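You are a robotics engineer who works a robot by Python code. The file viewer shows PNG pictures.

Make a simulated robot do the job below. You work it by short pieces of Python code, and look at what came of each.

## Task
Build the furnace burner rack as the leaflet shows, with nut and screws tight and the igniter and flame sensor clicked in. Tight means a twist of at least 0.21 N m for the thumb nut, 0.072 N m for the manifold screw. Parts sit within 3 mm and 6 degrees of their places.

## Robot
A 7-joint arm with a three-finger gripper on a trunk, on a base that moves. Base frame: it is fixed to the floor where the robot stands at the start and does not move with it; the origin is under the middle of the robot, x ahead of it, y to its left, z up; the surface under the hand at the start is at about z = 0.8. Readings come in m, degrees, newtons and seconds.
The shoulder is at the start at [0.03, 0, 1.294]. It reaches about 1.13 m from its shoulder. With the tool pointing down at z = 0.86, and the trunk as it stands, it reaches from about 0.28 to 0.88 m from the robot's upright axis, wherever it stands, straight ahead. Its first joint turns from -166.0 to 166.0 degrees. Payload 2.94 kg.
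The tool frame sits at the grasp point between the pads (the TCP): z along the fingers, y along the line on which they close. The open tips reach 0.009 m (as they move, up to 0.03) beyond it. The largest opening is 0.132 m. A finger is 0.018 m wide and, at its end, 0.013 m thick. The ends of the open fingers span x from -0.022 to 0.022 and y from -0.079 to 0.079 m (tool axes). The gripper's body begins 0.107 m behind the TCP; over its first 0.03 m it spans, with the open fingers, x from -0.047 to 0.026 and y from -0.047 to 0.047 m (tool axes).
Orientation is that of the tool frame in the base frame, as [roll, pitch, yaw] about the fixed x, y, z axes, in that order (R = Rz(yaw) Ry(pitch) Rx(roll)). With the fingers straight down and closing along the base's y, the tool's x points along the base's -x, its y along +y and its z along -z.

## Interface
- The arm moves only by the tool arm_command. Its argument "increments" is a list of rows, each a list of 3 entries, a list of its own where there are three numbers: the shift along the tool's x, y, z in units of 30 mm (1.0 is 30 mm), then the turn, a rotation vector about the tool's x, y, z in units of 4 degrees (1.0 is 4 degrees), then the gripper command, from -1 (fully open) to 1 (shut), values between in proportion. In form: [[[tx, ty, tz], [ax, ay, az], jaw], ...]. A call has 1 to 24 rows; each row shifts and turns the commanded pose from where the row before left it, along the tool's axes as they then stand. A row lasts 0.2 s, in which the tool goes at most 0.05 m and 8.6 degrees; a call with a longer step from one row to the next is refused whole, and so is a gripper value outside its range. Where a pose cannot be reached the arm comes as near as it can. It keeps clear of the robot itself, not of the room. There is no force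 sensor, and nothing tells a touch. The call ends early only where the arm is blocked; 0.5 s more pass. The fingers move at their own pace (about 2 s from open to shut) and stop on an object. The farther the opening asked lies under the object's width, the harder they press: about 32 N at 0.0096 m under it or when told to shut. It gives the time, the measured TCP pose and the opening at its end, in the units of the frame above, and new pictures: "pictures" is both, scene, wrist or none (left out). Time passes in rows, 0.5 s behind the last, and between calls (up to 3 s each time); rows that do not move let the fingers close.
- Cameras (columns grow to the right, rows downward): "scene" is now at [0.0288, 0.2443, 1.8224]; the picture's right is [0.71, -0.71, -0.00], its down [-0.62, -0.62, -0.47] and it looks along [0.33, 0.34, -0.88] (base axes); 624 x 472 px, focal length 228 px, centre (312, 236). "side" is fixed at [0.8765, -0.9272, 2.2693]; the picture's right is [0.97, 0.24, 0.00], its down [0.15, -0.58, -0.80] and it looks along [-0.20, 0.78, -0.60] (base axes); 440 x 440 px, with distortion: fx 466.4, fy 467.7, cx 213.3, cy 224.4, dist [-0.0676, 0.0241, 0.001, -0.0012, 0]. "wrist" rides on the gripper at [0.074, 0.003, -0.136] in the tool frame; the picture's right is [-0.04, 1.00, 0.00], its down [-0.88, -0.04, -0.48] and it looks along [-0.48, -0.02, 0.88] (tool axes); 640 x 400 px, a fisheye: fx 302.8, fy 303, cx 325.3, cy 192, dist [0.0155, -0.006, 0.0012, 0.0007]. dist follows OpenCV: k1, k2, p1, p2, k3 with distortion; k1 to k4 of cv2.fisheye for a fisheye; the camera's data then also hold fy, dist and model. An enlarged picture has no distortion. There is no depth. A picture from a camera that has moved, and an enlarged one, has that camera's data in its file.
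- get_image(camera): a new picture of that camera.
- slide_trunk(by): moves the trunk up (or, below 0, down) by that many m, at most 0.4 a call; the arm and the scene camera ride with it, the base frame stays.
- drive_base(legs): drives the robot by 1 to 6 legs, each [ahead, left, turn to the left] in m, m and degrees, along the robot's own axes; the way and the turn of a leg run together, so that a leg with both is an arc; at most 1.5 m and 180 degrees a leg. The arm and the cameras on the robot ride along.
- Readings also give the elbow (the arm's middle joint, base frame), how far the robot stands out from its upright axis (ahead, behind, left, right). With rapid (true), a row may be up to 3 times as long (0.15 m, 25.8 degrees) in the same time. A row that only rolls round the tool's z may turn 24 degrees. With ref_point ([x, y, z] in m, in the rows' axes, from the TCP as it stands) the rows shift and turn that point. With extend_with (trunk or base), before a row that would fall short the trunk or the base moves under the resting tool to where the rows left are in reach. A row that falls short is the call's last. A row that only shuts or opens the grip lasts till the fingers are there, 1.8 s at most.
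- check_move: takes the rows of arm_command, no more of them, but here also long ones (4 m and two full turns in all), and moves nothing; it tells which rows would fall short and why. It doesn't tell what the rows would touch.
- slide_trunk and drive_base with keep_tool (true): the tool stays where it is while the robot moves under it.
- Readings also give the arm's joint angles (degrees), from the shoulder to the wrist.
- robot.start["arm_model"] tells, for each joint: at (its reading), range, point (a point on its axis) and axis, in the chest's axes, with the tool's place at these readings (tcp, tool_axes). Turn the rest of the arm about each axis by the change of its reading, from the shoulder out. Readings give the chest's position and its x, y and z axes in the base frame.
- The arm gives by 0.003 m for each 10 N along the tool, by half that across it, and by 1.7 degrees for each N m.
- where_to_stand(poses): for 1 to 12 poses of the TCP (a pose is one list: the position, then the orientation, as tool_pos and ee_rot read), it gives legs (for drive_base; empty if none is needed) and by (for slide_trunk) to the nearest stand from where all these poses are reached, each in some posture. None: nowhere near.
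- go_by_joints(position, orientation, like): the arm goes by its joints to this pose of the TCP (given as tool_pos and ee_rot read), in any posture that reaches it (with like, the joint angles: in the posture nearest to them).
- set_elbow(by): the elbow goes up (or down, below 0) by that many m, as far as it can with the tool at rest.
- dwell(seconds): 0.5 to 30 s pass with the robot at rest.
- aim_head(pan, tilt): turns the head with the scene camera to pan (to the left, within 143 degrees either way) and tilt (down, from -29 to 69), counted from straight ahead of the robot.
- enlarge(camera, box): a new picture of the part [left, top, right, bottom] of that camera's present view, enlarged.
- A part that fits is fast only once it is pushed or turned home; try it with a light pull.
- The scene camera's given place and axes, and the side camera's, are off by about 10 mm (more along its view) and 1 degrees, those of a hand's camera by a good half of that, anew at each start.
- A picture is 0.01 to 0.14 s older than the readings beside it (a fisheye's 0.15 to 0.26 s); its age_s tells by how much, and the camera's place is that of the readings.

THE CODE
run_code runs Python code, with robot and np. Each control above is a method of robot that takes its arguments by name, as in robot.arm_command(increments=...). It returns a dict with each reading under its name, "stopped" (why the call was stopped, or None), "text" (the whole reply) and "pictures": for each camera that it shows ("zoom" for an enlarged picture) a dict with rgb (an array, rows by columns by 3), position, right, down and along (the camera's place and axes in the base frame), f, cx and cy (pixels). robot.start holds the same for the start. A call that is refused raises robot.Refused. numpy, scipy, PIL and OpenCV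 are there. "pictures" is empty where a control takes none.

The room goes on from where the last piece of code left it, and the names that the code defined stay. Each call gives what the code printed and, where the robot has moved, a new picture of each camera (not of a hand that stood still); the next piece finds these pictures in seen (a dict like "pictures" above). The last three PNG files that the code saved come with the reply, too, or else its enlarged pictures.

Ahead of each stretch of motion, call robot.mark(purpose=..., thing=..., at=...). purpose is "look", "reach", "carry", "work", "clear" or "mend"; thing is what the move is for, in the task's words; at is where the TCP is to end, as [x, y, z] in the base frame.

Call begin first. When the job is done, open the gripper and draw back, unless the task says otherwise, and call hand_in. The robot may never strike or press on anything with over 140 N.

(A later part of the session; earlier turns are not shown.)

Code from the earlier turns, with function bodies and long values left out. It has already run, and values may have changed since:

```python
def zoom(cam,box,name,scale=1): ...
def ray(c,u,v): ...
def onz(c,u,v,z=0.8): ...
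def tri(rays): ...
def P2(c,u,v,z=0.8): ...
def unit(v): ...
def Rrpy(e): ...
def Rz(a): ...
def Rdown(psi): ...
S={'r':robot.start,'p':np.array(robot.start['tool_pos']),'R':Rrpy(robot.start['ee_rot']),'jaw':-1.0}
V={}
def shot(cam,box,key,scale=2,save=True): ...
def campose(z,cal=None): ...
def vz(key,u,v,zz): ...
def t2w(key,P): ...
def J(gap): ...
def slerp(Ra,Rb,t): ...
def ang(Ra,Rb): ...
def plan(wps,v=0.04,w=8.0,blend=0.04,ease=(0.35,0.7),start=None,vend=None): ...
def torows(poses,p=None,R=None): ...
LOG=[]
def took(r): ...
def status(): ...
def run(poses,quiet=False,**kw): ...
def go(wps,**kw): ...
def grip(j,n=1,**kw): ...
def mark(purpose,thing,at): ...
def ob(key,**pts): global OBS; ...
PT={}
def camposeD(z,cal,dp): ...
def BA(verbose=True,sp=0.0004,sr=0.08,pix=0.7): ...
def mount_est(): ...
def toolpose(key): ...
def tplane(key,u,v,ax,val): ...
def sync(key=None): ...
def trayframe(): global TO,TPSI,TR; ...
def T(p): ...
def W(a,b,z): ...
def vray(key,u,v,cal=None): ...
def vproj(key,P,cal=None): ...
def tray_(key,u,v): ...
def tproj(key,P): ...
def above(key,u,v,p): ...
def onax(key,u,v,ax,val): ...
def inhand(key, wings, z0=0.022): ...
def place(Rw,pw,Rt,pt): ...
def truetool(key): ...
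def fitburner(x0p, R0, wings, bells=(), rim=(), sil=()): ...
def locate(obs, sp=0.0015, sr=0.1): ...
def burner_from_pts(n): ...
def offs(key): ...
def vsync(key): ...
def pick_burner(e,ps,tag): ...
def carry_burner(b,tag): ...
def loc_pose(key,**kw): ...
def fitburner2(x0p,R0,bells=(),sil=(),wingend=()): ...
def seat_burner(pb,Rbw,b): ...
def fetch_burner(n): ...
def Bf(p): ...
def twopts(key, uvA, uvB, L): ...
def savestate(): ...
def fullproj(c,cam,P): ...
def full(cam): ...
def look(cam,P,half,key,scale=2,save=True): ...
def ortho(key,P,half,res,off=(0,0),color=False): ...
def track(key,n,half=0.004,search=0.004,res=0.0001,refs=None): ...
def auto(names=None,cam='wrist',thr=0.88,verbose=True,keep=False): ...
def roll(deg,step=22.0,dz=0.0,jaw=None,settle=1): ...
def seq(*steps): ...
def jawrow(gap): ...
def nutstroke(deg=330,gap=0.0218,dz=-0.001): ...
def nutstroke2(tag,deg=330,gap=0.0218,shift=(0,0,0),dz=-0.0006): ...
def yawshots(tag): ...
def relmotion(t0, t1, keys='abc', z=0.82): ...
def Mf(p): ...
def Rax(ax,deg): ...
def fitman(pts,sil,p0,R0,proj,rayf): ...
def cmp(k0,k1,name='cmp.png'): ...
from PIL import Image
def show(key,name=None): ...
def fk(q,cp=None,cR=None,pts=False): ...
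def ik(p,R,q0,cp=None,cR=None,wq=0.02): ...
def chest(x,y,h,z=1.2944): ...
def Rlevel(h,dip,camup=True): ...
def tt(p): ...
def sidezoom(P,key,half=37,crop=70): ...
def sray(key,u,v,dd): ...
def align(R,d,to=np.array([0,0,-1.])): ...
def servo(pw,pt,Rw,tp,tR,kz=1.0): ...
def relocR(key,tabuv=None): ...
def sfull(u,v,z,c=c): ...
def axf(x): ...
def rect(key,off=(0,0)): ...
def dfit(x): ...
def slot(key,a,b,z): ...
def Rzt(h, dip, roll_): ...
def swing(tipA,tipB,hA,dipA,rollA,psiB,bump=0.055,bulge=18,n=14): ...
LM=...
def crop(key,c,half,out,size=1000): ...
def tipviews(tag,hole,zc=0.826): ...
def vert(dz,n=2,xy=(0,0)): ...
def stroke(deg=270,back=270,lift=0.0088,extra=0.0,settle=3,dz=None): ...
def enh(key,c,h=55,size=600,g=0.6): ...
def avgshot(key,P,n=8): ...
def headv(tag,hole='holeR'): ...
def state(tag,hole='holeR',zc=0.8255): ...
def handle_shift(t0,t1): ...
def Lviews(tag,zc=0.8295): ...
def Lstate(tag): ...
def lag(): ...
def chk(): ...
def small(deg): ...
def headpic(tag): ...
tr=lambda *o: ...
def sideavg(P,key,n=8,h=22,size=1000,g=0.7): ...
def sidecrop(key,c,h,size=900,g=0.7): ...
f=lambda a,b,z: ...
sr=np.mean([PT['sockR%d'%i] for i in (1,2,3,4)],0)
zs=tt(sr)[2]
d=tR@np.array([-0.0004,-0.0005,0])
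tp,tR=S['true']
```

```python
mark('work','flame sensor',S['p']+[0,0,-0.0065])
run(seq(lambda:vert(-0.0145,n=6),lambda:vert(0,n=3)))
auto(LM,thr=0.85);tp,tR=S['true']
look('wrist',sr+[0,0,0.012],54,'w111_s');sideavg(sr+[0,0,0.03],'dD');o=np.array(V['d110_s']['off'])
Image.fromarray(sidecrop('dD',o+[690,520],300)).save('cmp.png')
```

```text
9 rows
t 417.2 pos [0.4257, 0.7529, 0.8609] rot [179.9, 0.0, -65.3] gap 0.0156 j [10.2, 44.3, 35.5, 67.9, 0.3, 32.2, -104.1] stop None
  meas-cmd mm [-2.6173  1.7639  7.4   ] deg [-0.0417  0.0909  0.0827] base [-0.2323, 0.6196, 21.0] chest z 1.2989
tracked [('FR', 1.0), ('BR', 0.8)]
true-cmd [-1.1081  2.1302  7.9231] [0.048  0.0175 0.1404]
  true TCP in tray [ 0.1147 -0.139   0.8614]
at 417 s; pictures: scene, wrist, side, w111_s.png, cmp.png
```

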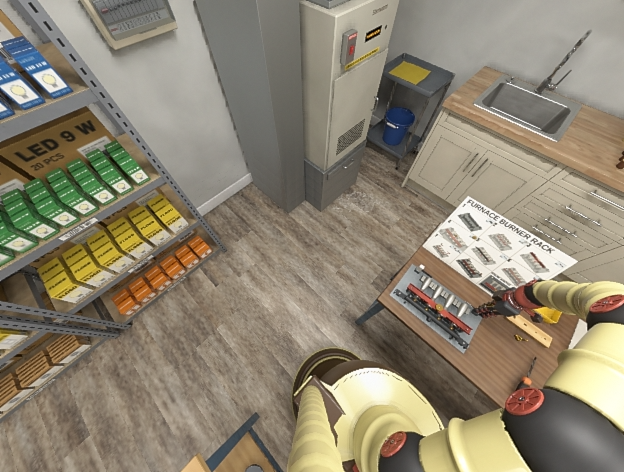

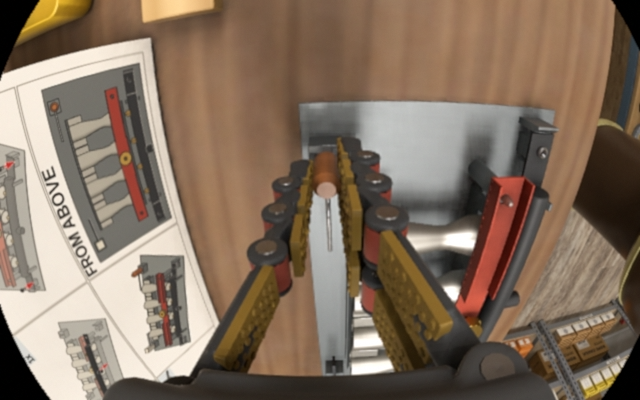

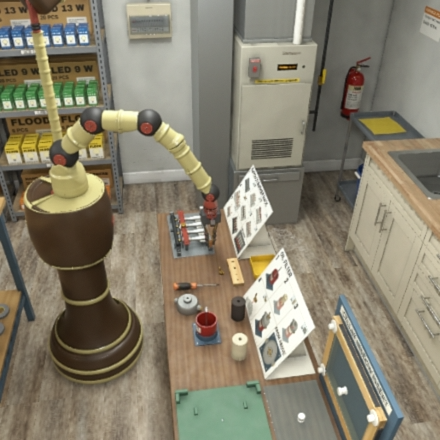

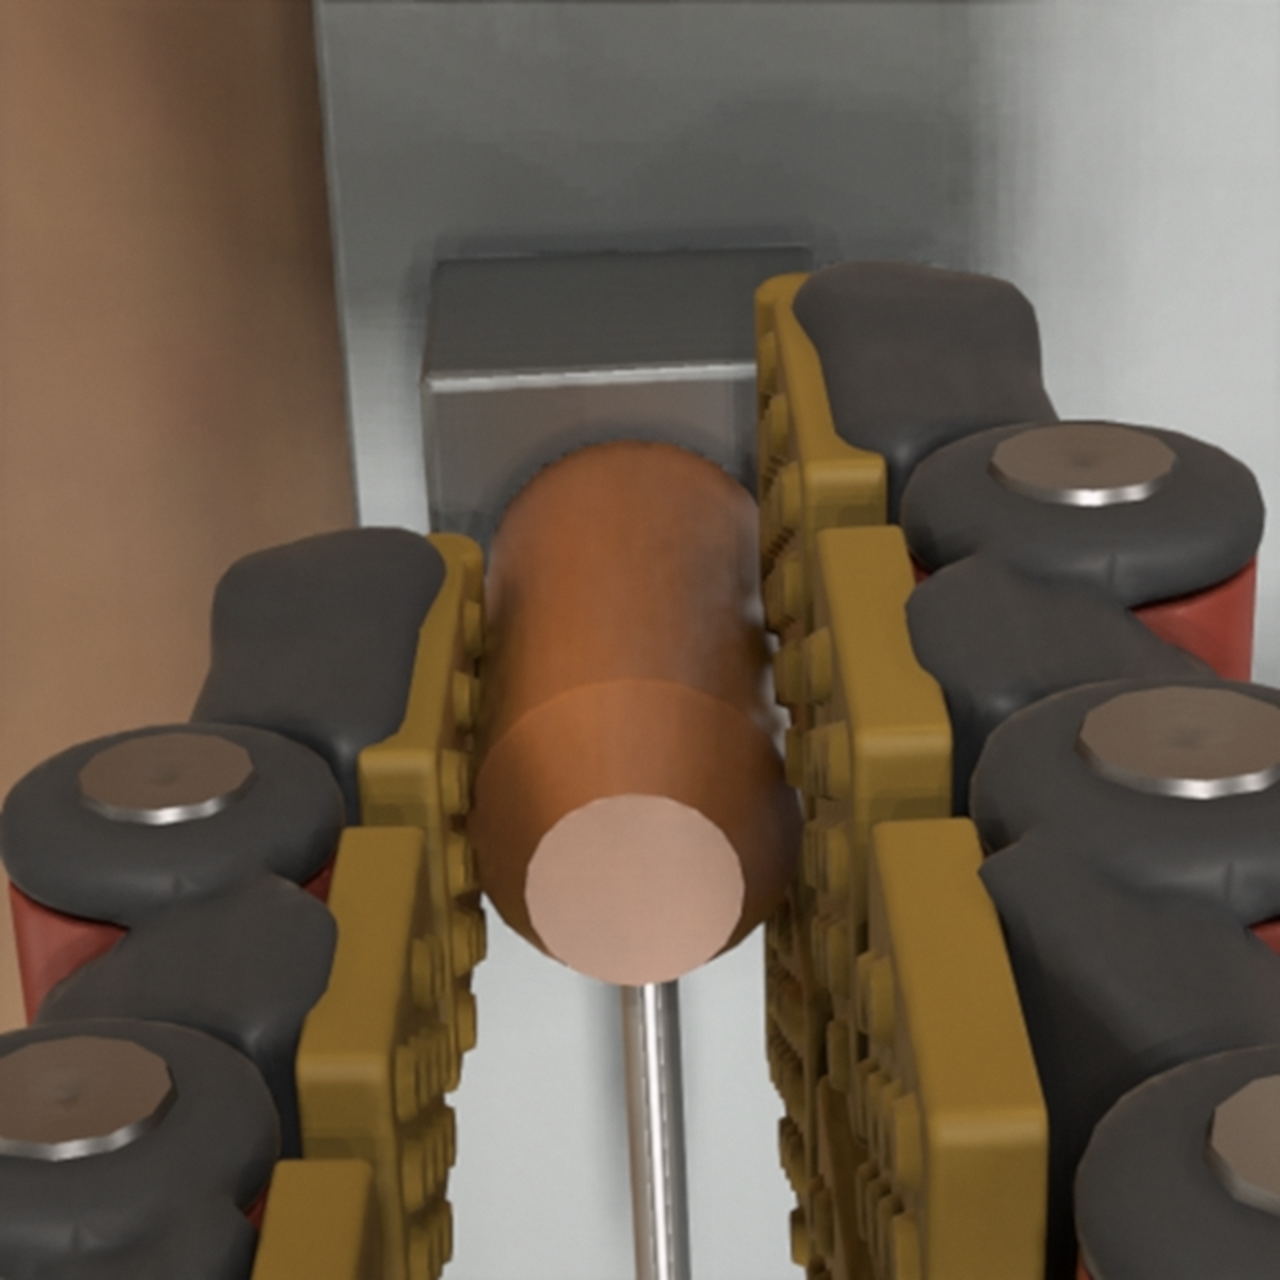

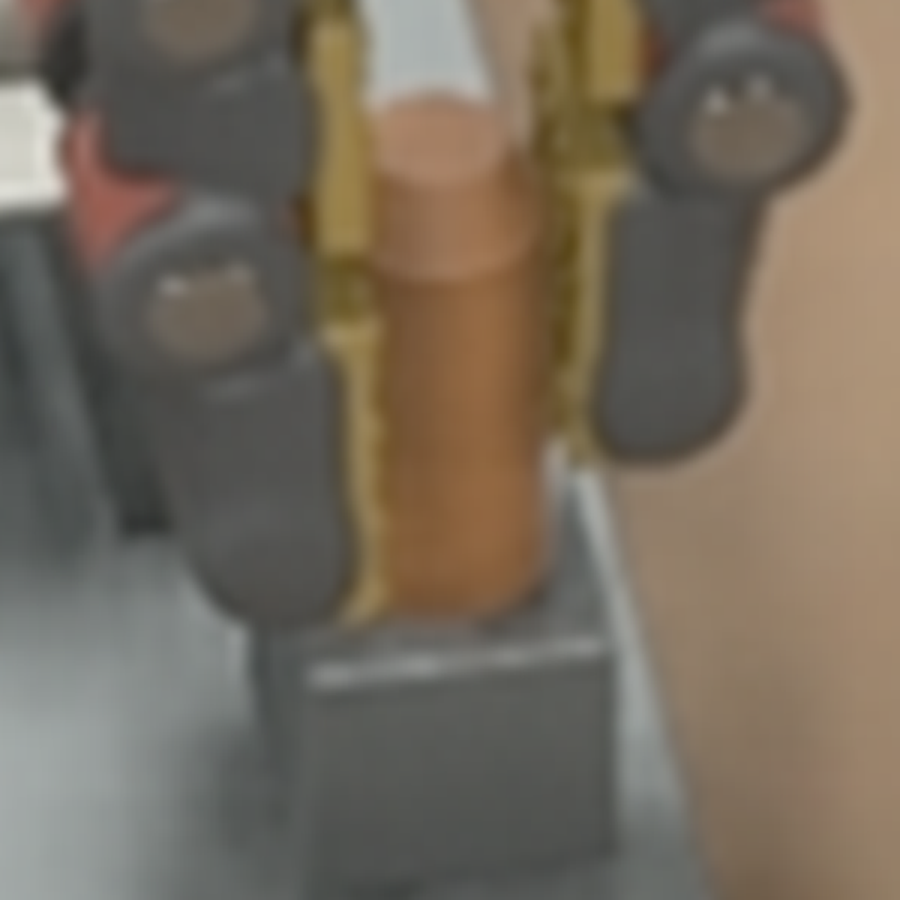

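```python
run(seq(lambda:vert(0.009,n=2),lambda:vert(0.0024,n=2),lambda:vert(0,n=3)))
auto(LM,thr=0.85);tp,tR=S['true']
look('wrist',sr+[0,0,0.012],54,'w112_s');sideavg(sr+[0,0,0.03],'dE')
Image.fromarray(np.hstack([sidecrop(k,o+[690,520],300) for k in ('dD','dE')])).save('cmp.png')
```

```text
7 rows
t 418.9 pos [0.4265, 0.7515, 0.8662] rot [-179.8, 0.2, -65.3] gap 0.0156 j [10.3, 43.0, 35.9, 68.9, 0.5, 31.7, -104.4] stop None
  meas-cmd mm [-1.8173  0.3639  1.3   ] deg [ 0.2652 -0.0983  0.0824] base [-0.2323, 0.6196, 21.0] chest z 1.2993
tracked [('FR', 0.6), ('BL', 0.1), ('BR', 0.7)]
true-cmd [-0.9029  1.8087  0.7061] [ 0.2484 -0.134   0.1955]
  true TCP in tray [ 0.1148 -0.1394  0.8656]
at 419 s; pictures: scene, wrist, side, w112_s.png, cmp.png
```

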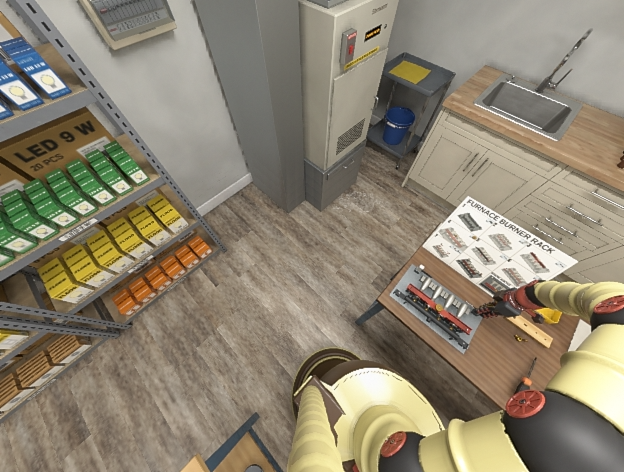

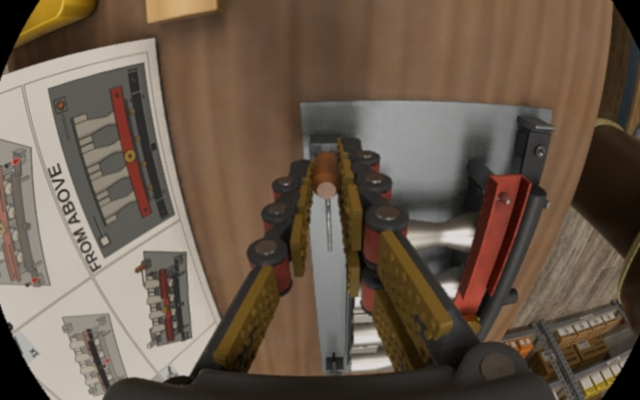

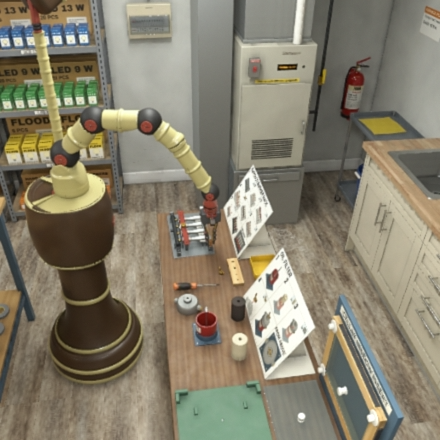

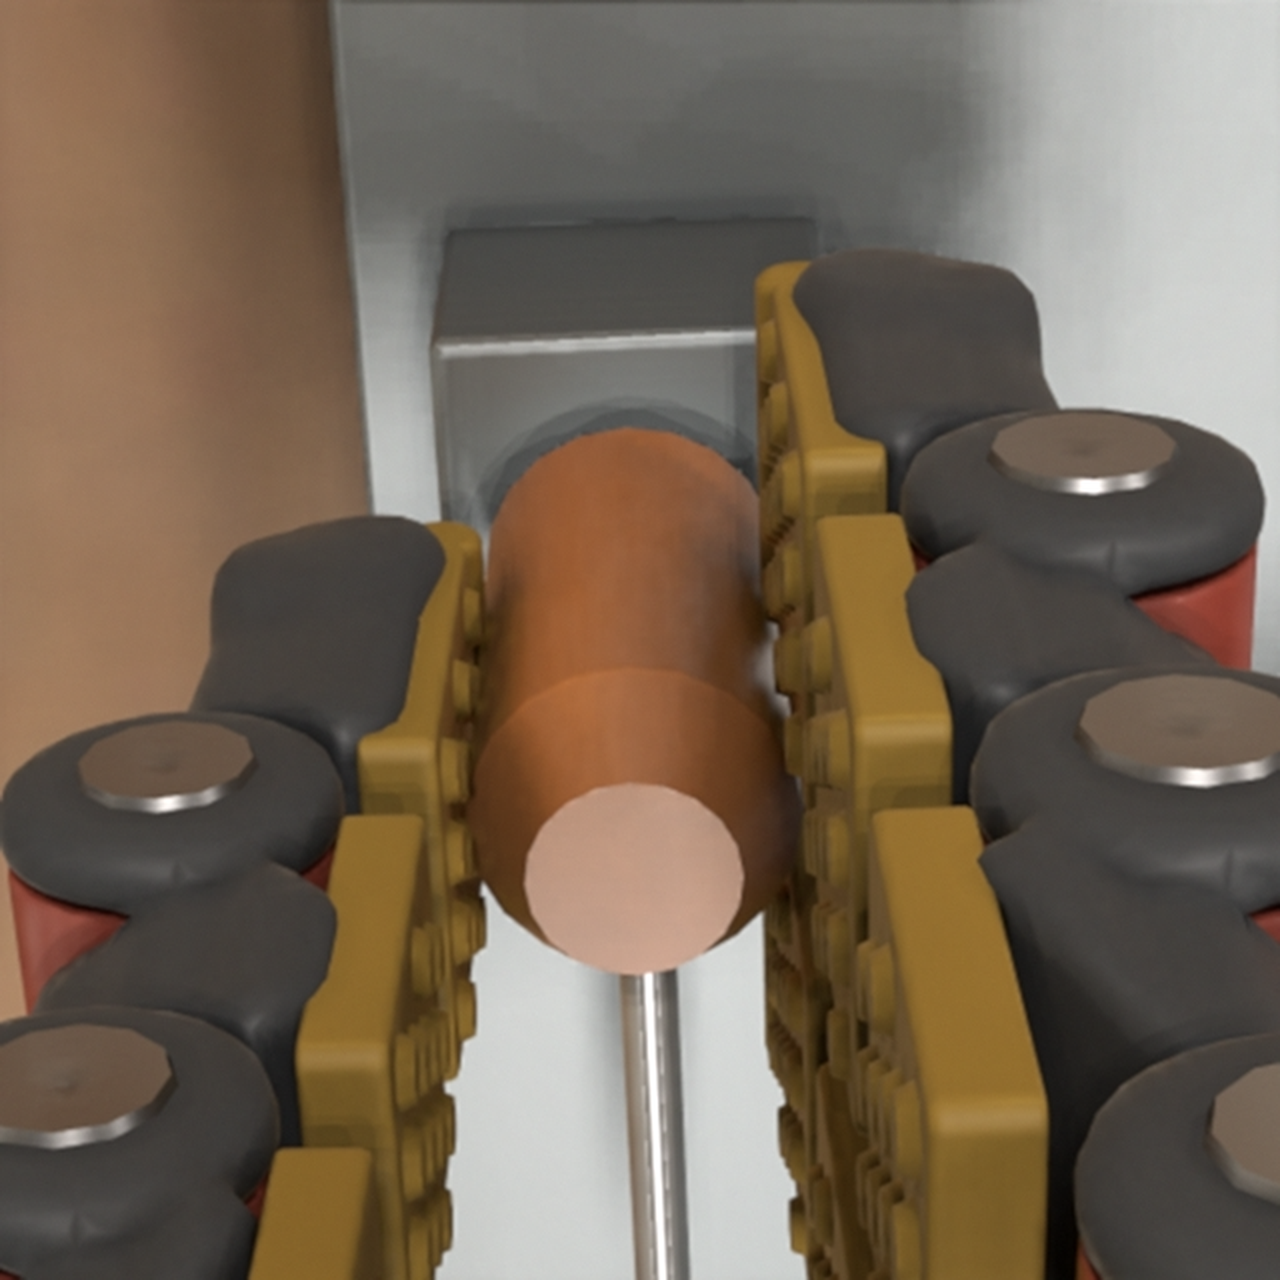

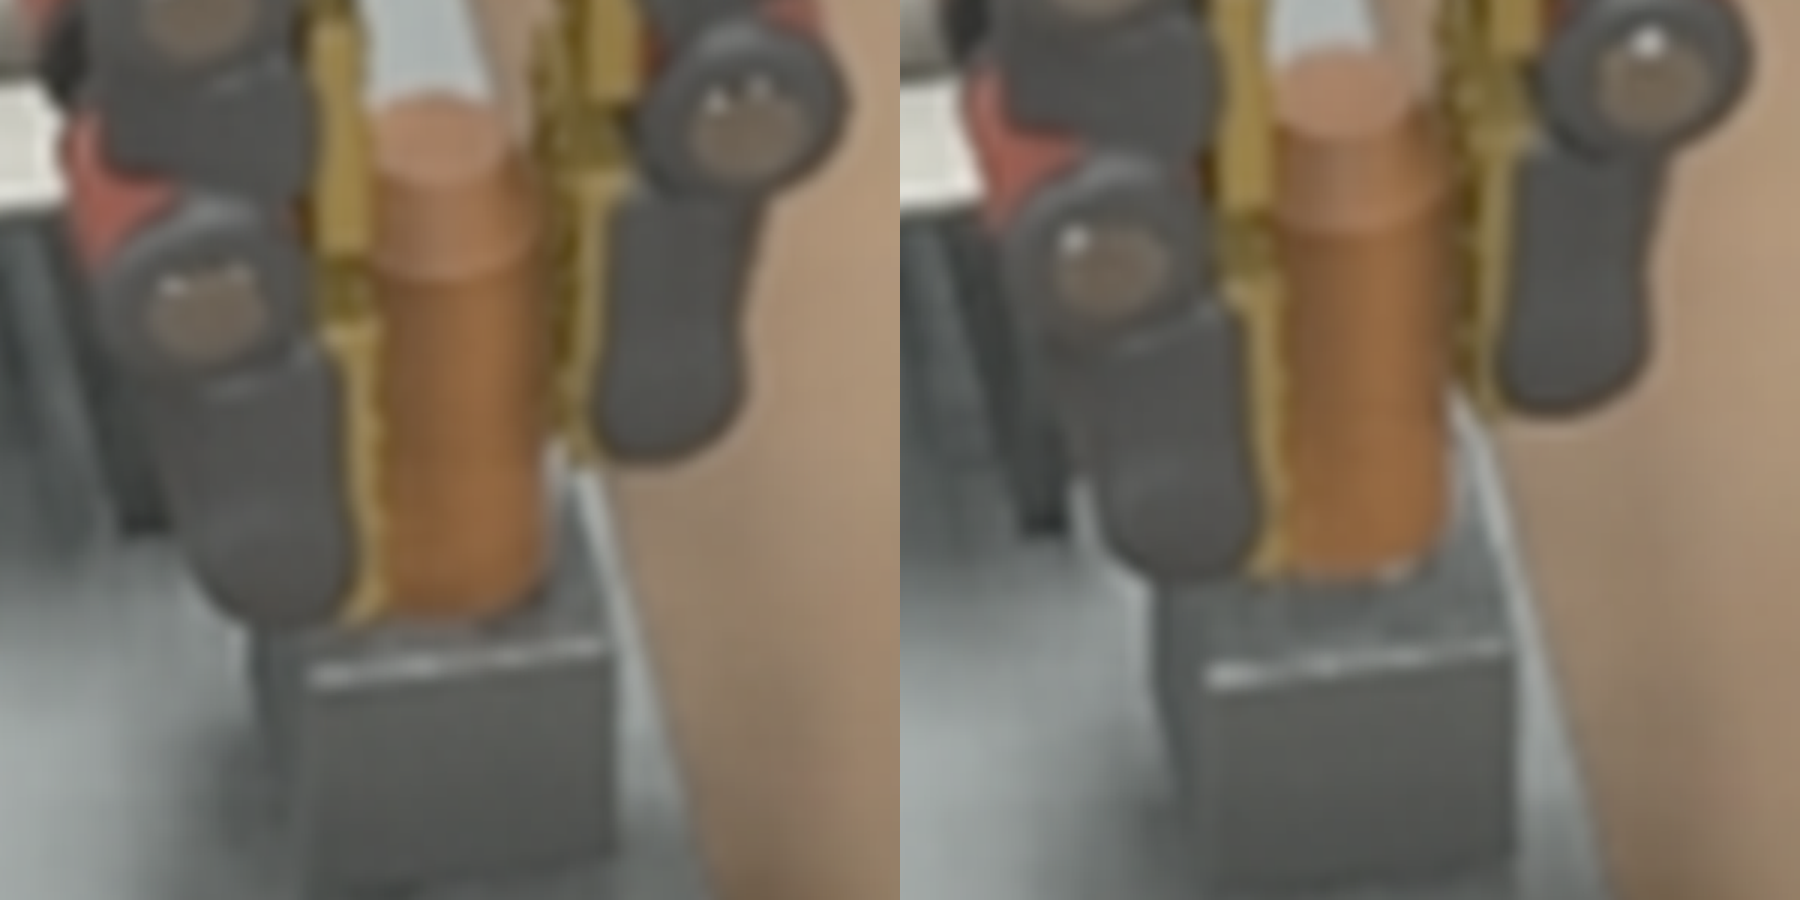

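```python
mark('work','flame sensor',S['p']+[0,0,-0.004])
run(seq(lambda:vert(-0.0175,n=6),lambda:vert(0,n=4)))
auto(LM,thr=0.85);tp,tR=S['true']
look('wrist',sr+[0,0,0.012],54,'w113_s');sideavg(sr+[0,0,0.03],'dF')
Image.fromarray(np.hstack([sidecrop(k,o+[690,520],300) for k in ('dD','dF')])).save('cmp.png')
```

```text
10 rows
t 420.9 pos [0.4258, 0.7524, 0.8608] rot [179.7, -0.2, -65.5] gap 0.0149 j [10.0, 44.8, 35.2, 67.4, -0.4, 32.6, -103.3] stop None
  meas-cmd mm [-2.5173  1.2639 13.4   ] deg [-0.3066  0.1897 -0.1178] base [-0.2323, 0.6196, 21.0] chest z 1.2991
tracked [('FR', 0.9), ('BR', 0.8)]
true-cmd [-0.9342  1.9693 13.6259] [-0.2342  0.0545  0.0398]
  true TCP in tray [ 0.1148 -0.1392  0.861 ]
at 421 s; pictures: scene, wrist, side, w113_s.png, cmp.png
```

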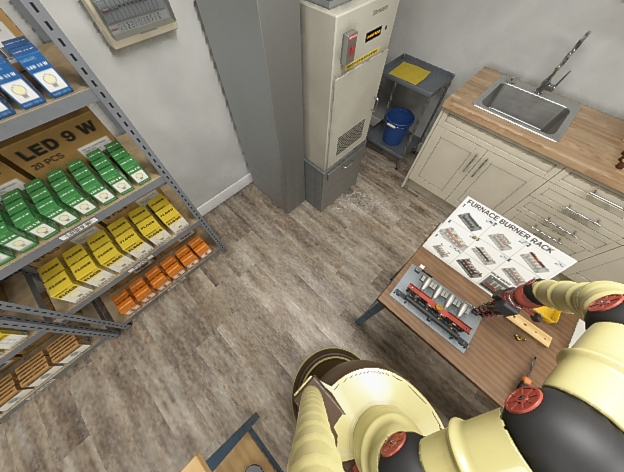

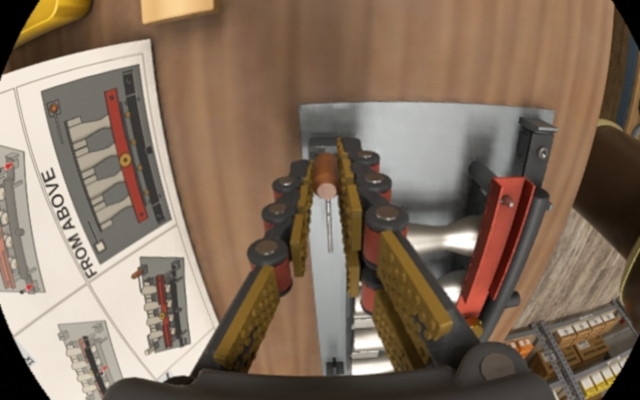

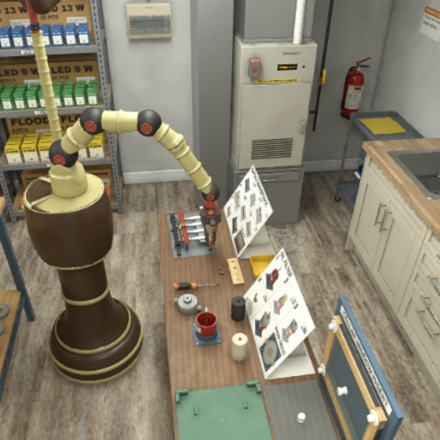

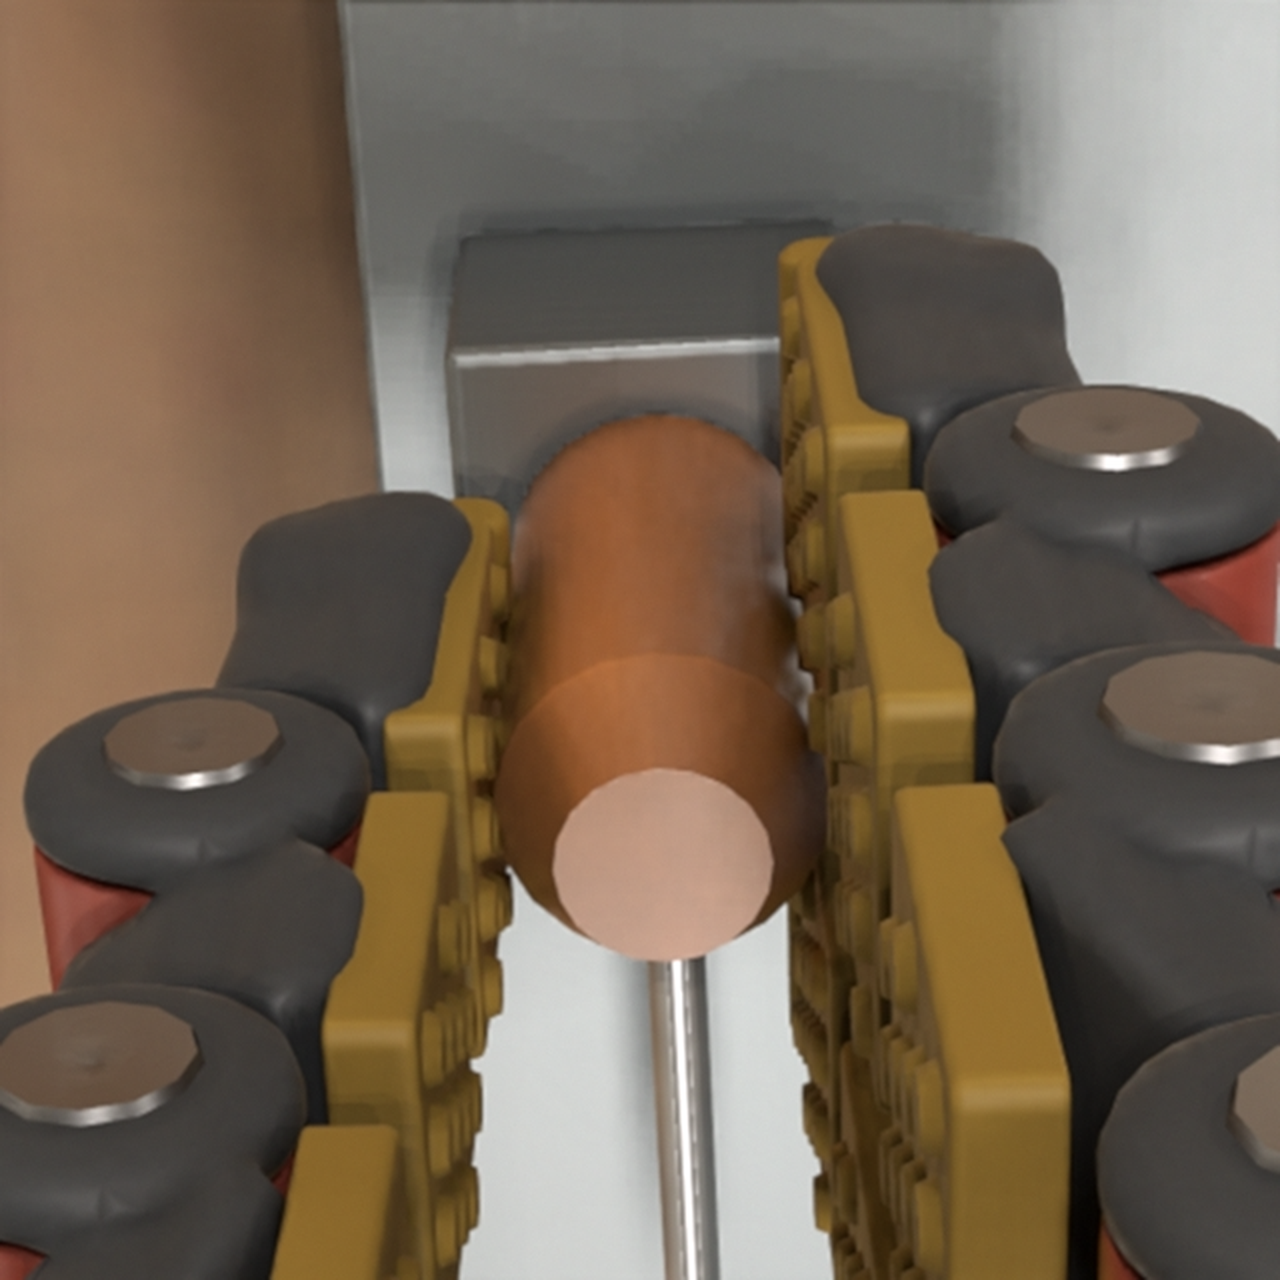

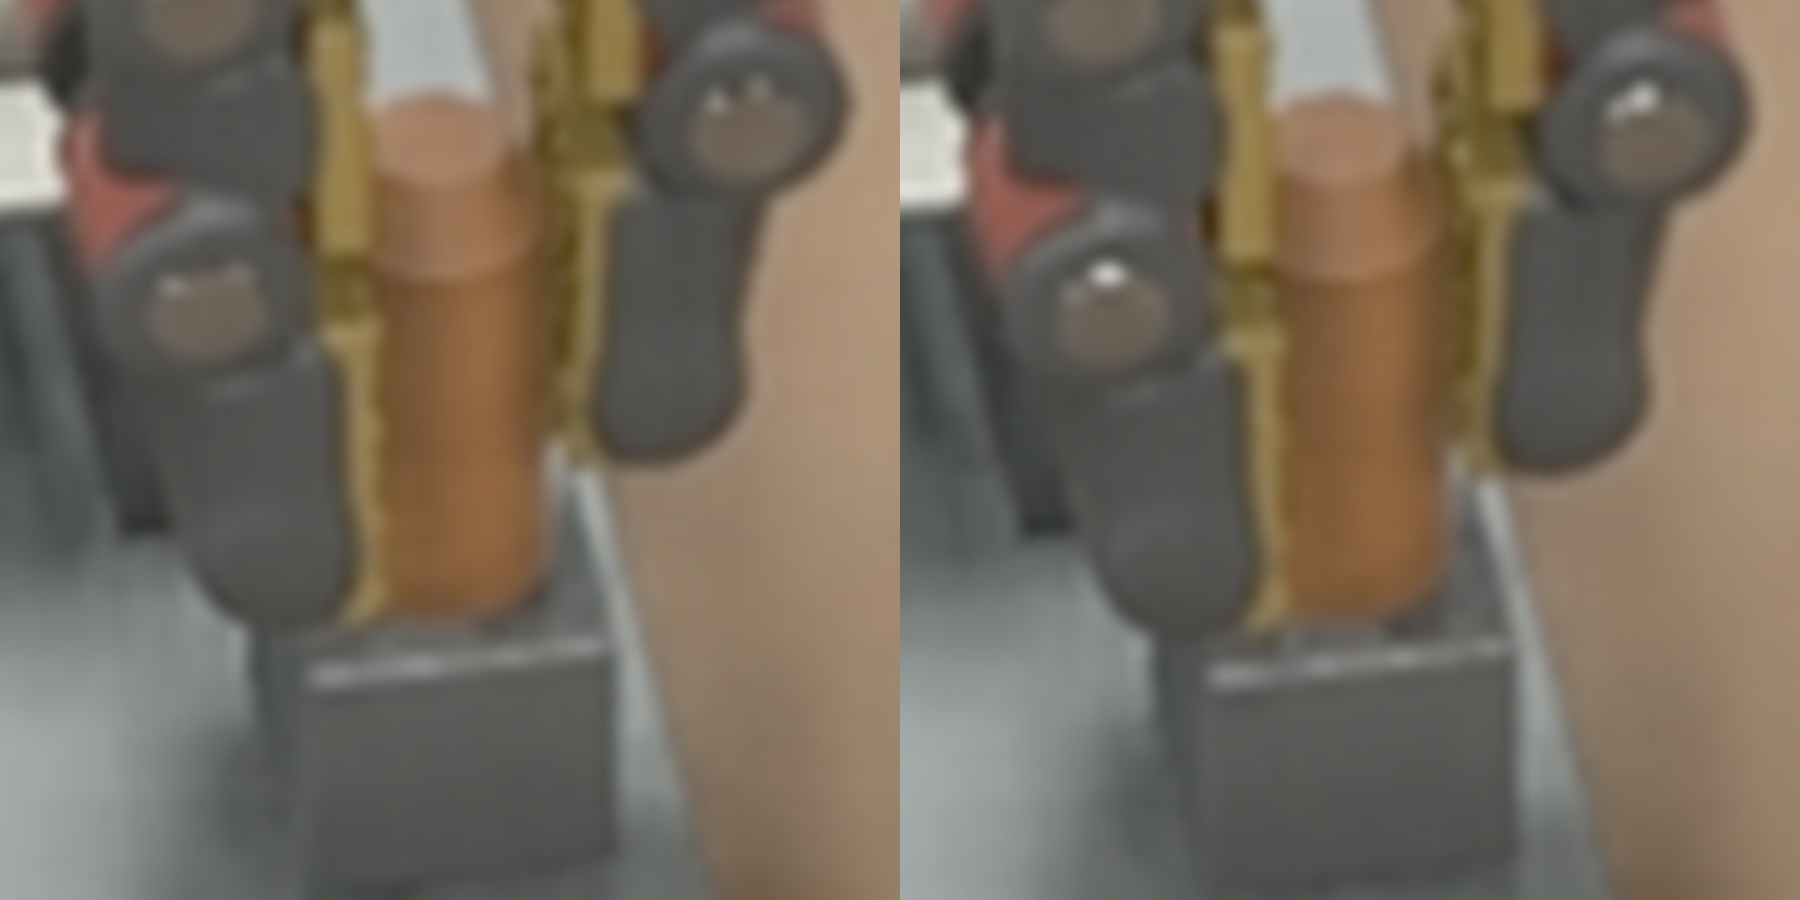

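```python
run(seq(lambda:vert(0.0115,n=4),lambda:vert(0.003,n=3),lambda:vert(0,n=3)))
auto(LM,thr=0.85);tp,tR=S['true']
sideavg(sr+[0,0,0.03],'dG')
Image.fromarray(np.hstack([sidecrop(k,o+[690,520],300) for k in ('dF','dG')])).save('cmp.png')
print(S['p'],fk(S['r']['joint angles'])[0])
for L in LOG[-8:]: print(L['t'],L['tool_pos'],np.round(fk(L['joint angles'],np.array(L['chest position']),np.array(L['chest axes']).T)[0],4),L['chest position'])
```

```text
10 rows
t 423.0 pos [0.4257, 0.7523, 0.8608] rot [180.0, -0.1, -65.3] gap 0.0149 j [10.1, 43.5, 35.9, 68.7, -0.1, 31.6, -103.6] stop None
  meas-cmd mm [-2.6173  1.1639 -1.1   ] deg [-0.0909 -0.0417  0.0827] base [-0.2322, 0.6196, 21.0] chest z 1.2984
tracked [('FR', 0.3), ('BR', 0.1)]
true-cmd [-1.1996  1.9907 -0.9469] [-0.1629 -0.0891  0.1858]
  true TCP in tray [ 0.1146 -0.1391  0.861 ]
[0.4283 0.7511 0.8619] [0.4223 0.7499 0.864 ]
408.0 [0.5752, 0.6334, 0.8744] [0.5719 0.629  0.8805] [-0.2235, 0.62, 1.2999]
412.5 [0.4269, 0.7523, 0.8839] [0.4222 0.7496 0.8869] [-0.2252, 0.6214, 1.2991]
413.8 [0.4267, 0.7504, 0.8751] [0.4218 0.7484 0.8788] [-0.2251, 0.6214, 1.2991]
415.3 [0.4269, 0.7521, 0.8682] [0.4229 0.7498 0.8716] [-0.2252, 0.6214, 1.2991]
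417.2 [0.4257, 0.7529, 0.8609] [0.4242 0.7499 0.8651] [-0.2282, 0.621, 1.2989]
418.9 [0.4265, 0.7515, 0.8662] [0.4241 0.7494 0.8699] [-0.2246, 0.6218, 1.2993]
420.9 [0.4258, 0.7524, 0.8608] [0.4239 0.7497 0.8657] [-0.2317, 0.6196, 1.2991]
423.0 [0.4257, 0.7523, 0.8608] [0.4223 0.7499 0.864 ] [-0.2248, 0.6219, 1.2984]
at 423 s; pictures: scene, wrist, side, cmp.png
```

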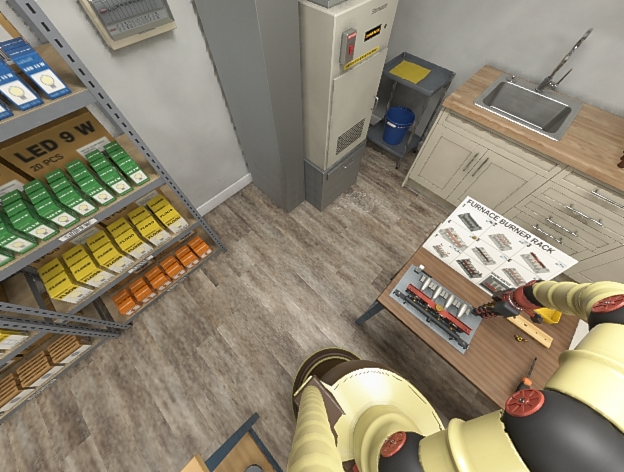

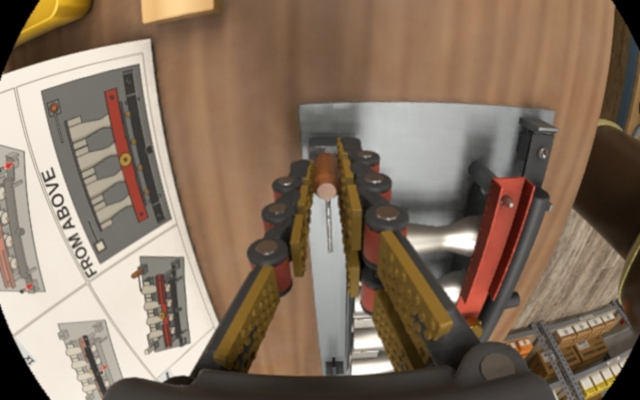

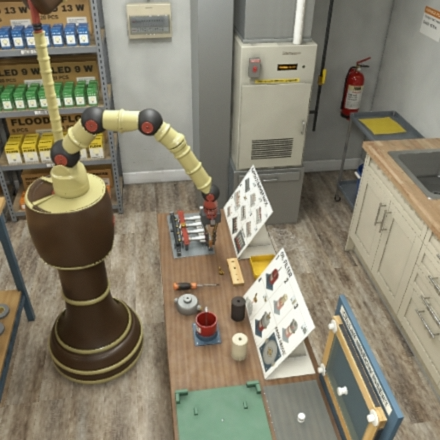

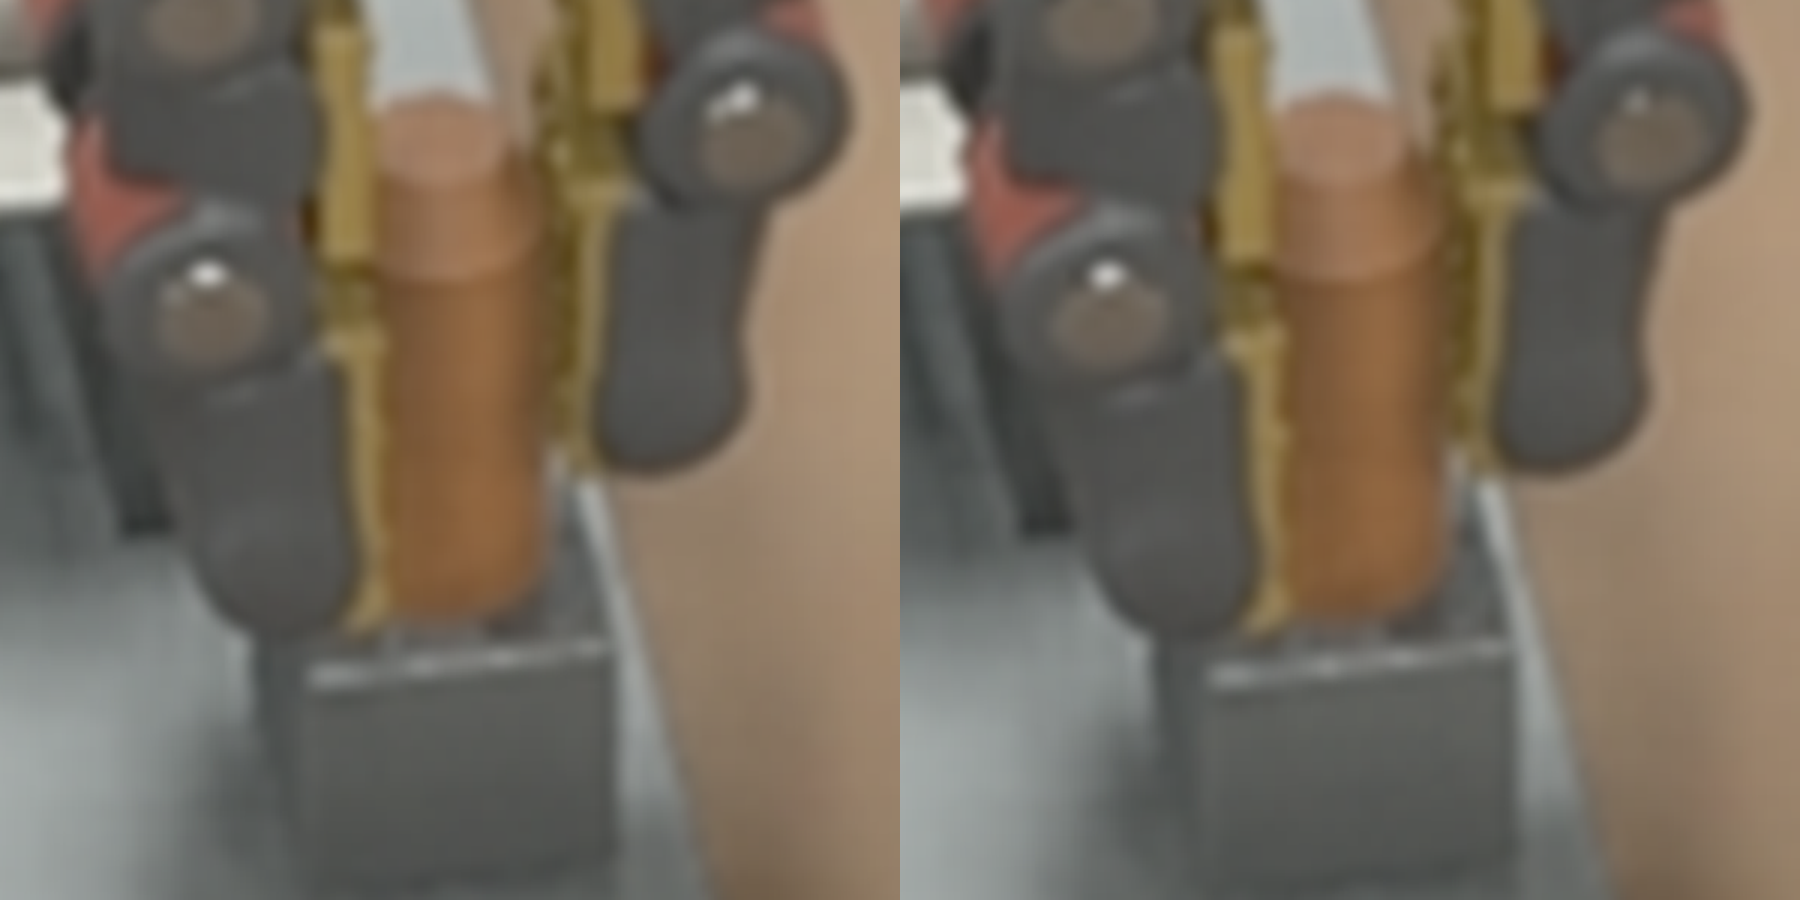

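```python
run(seq(lambda:vert(0.0011,n=2),lambda:vert(0,n=3)))
auto(LM,thr=0.85);tp,tR=S['true']
sideavg(sr+[0,0,0.03],'dH')
Image.fromarray(np.hstack([sidecrop(k,o+[690,520],300) for k in ('dF','dH')])).save('cmp.png')
for L in LOG:
    if L['t']>389: print(L['t'],L['tool_pos'],L['chest position'],L['finger_gap'])
```

```text
5 rows
t 424.1 pos [0.4257, 0.7522, 0.8608] rot [180.0, -0.1, -65.3] gap 0.0149 j [10.1, 43.3, 36.0, 68.9, 0.0, 31.5, -103.8] stop None
  meas-cmd mm [-2.6173  1.0639 -2.2   ] deg [-0.0909 -0.0417  0.0827] base [-0.2323, 0.6196, 21.0] chest z 1.2985
tracked [('FR', 0.4), ('BR', 0.1)]
true-cmd [-1.2008  1.945  -2.0568] [-0.1117 -0.0952  0.2103]
  true TCP in tray [ 0.1146 -0.1391  0.8609]
390.0 [0.3084, 1.006, 0.8828] [-0.2246, 0.6241, 1.2988] 0.0157
391.7 [0.3075, 1.006, 0.8675] [-0.2247, 0.6242, 1.2988] 0.0157
393.6 [0.3096, 1.0046, 0.8625] [-0.2309, 0.6219, 1.2991] 0.0157
394.9 [0.3097, 1.0047, 0.8625] [-0.2296, 0.6197, 1.2983] 0.0157
396.6 [0.3095, 1.0047, 0.8625] [-0.2241, 0.6247, 1.2987] 0.0157
398.0 [0.3078, 1.0054, 0.8638] [-0.2249, 0.6237, 1.2991] 0.0249
403.2 [0.5763, 0.6305, 0.9033] [-0.2236, 0.62, 1.2999] 0.0249
404.6 [0.575, 0.6334, 0.8597] [-0.2237, 0.62, 1.2999] 0.0249
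406.3 [0.5762, 0.6318, 0.8594] [-0.2236, 0.62, 1.2999] 0.0156
408.0 [0.5752, 0.6334, 0.8744] [-0.2235, 0.62, 1.2999] 0.0156
412.5 [0.4269, 0.7523, 0.8839] [-0.2252, 0.6214, 1.2991] 0.0156
413.8 [0.4267, 0.7504, 0.8751] [-0.2251, 0.6214, 1.2991] 0.0156
415.3 [0.4269, 0.7521, 0.8682] [-0.2252, 0.6214, 1.2991] 0.0156
417.2 [0.4257, 0.7529, 0.8609] [-0.2282, 0.621, 1.2989] 0.0156
418.9 [0.4265, 0.7515, 0.8662] [-0.2246, 0.6218, 1.2993] 0.0156
420.9 [0.4258, 0.7524, 0.8608] [-0.2317, 0.6196, 1.2991] 0.0149
423.0 [0.4257, 0.7523, 0.8608] [-0.2248, 0.6219, 1.2984] 0.0149
424.1 [0.4257, 0.7522, 0.8608] [-0.2217, 0.6212, 1.2985] 0.0149
at 424 s; pictures: scene, wrist, side, cmp.png
```

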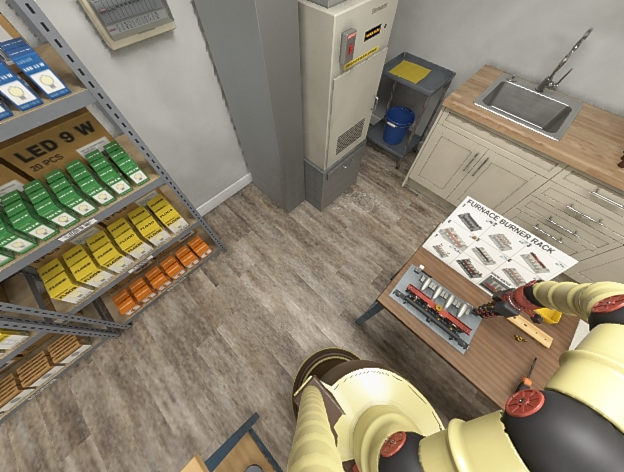

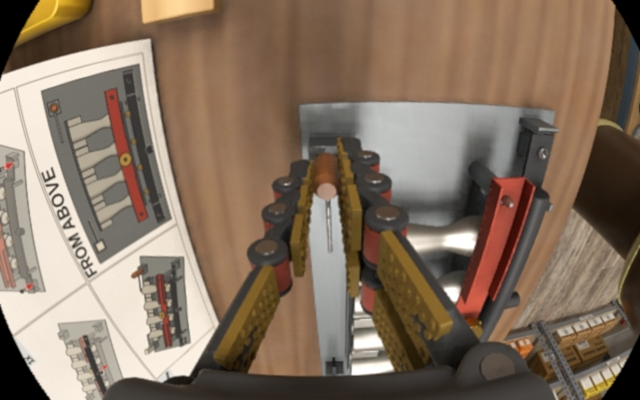

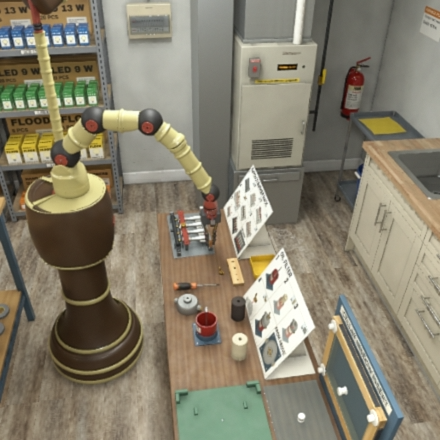

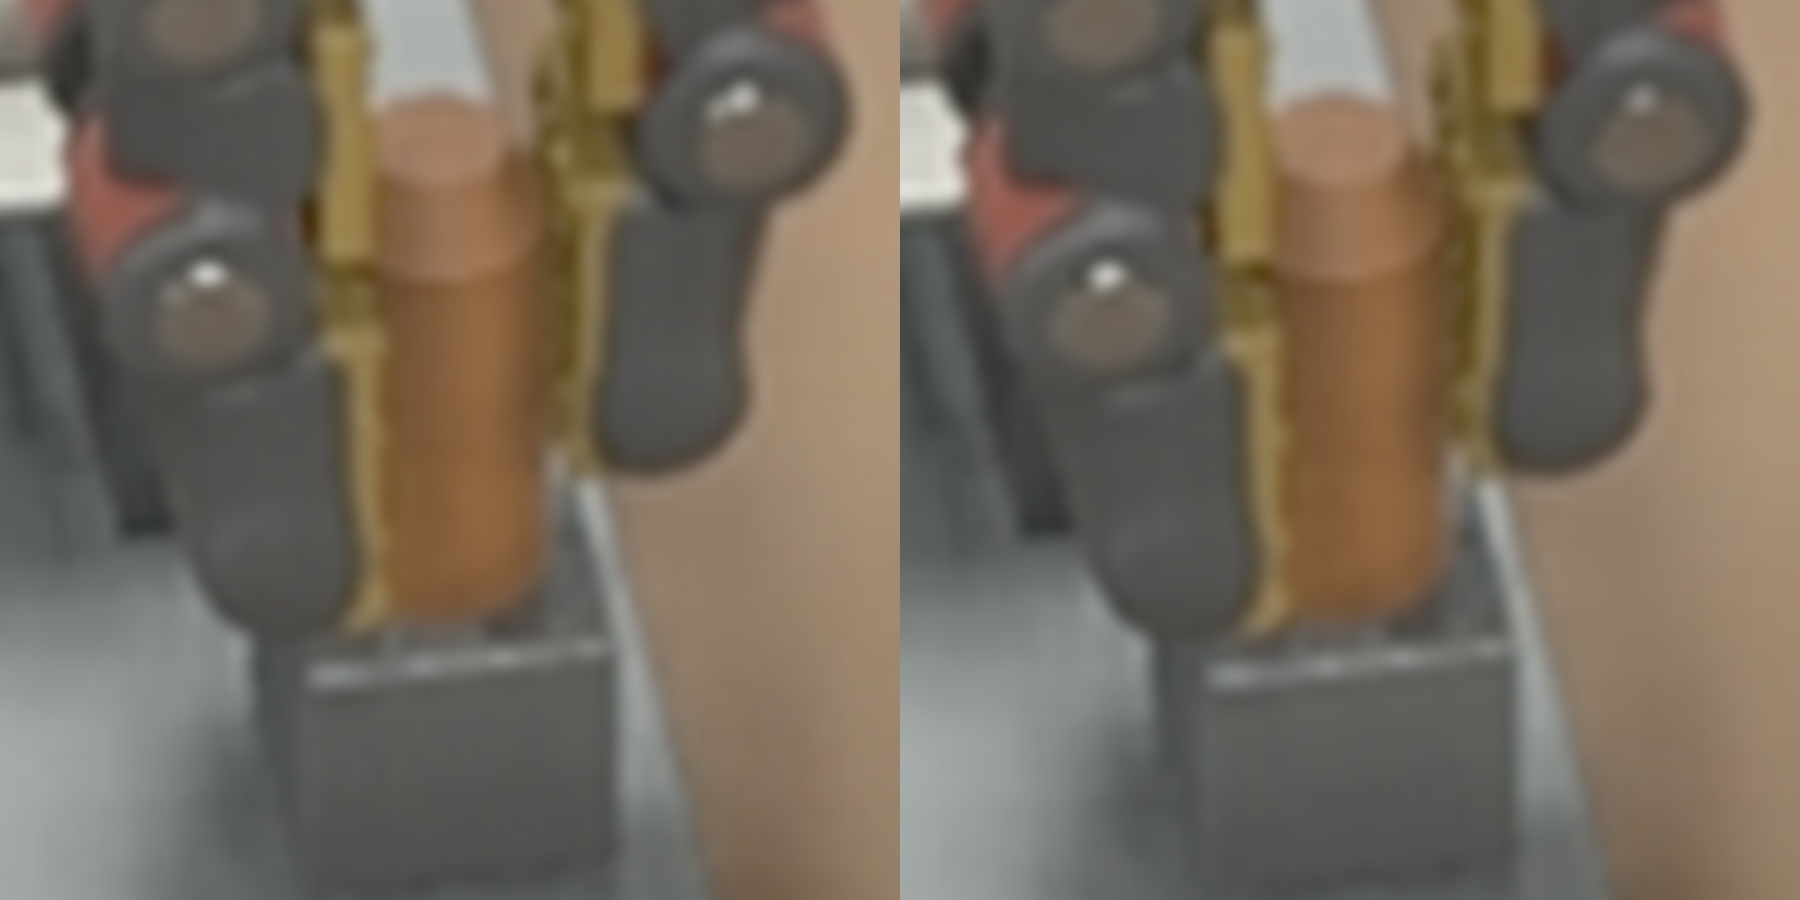

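```python
mark('clear','flame sensor',S['p']+[-0.02,-0.01,0.13])
run(seq(lambda:jawrow(0.025),lambda:vert(0,n=2)))
auto(LM,thr=0.85);tp,tR=S['true']
sideavg(sr+[0,0,0.03],'dI')
Image.fromarray(np.hstack([sidecrop(k,o+[690,520],300) for k in ('dH','dI')])).save('cmp.png')
```

```text
3 rows
t 425.3 pos [0.4276, 0.7521, 0.8644] rot [179.9, -0.1, -65.3] gap 0.0248 j [10.1, 43.4, 35.8, 68.7, 0.0, 31.8, -103.7] stop None
  meas-cmd mm [-0.7173  0.9639  1.4   ] deg [-0.1326  0.0492  0.0826] base [-0.2323, 0.6196, 21.0] chest z 1.2977
tracked [('FR', 0.6), ('BR', 0.4)]
true-cmd [-0.4335  1.7322 -0.2387] [-0.0378 -0.0642  0.1286]
  true TCP in tray [ 0.1152 -0.1397  0.8628]
at 425 s; pictures: scene, wrist, side, cmp.png
```

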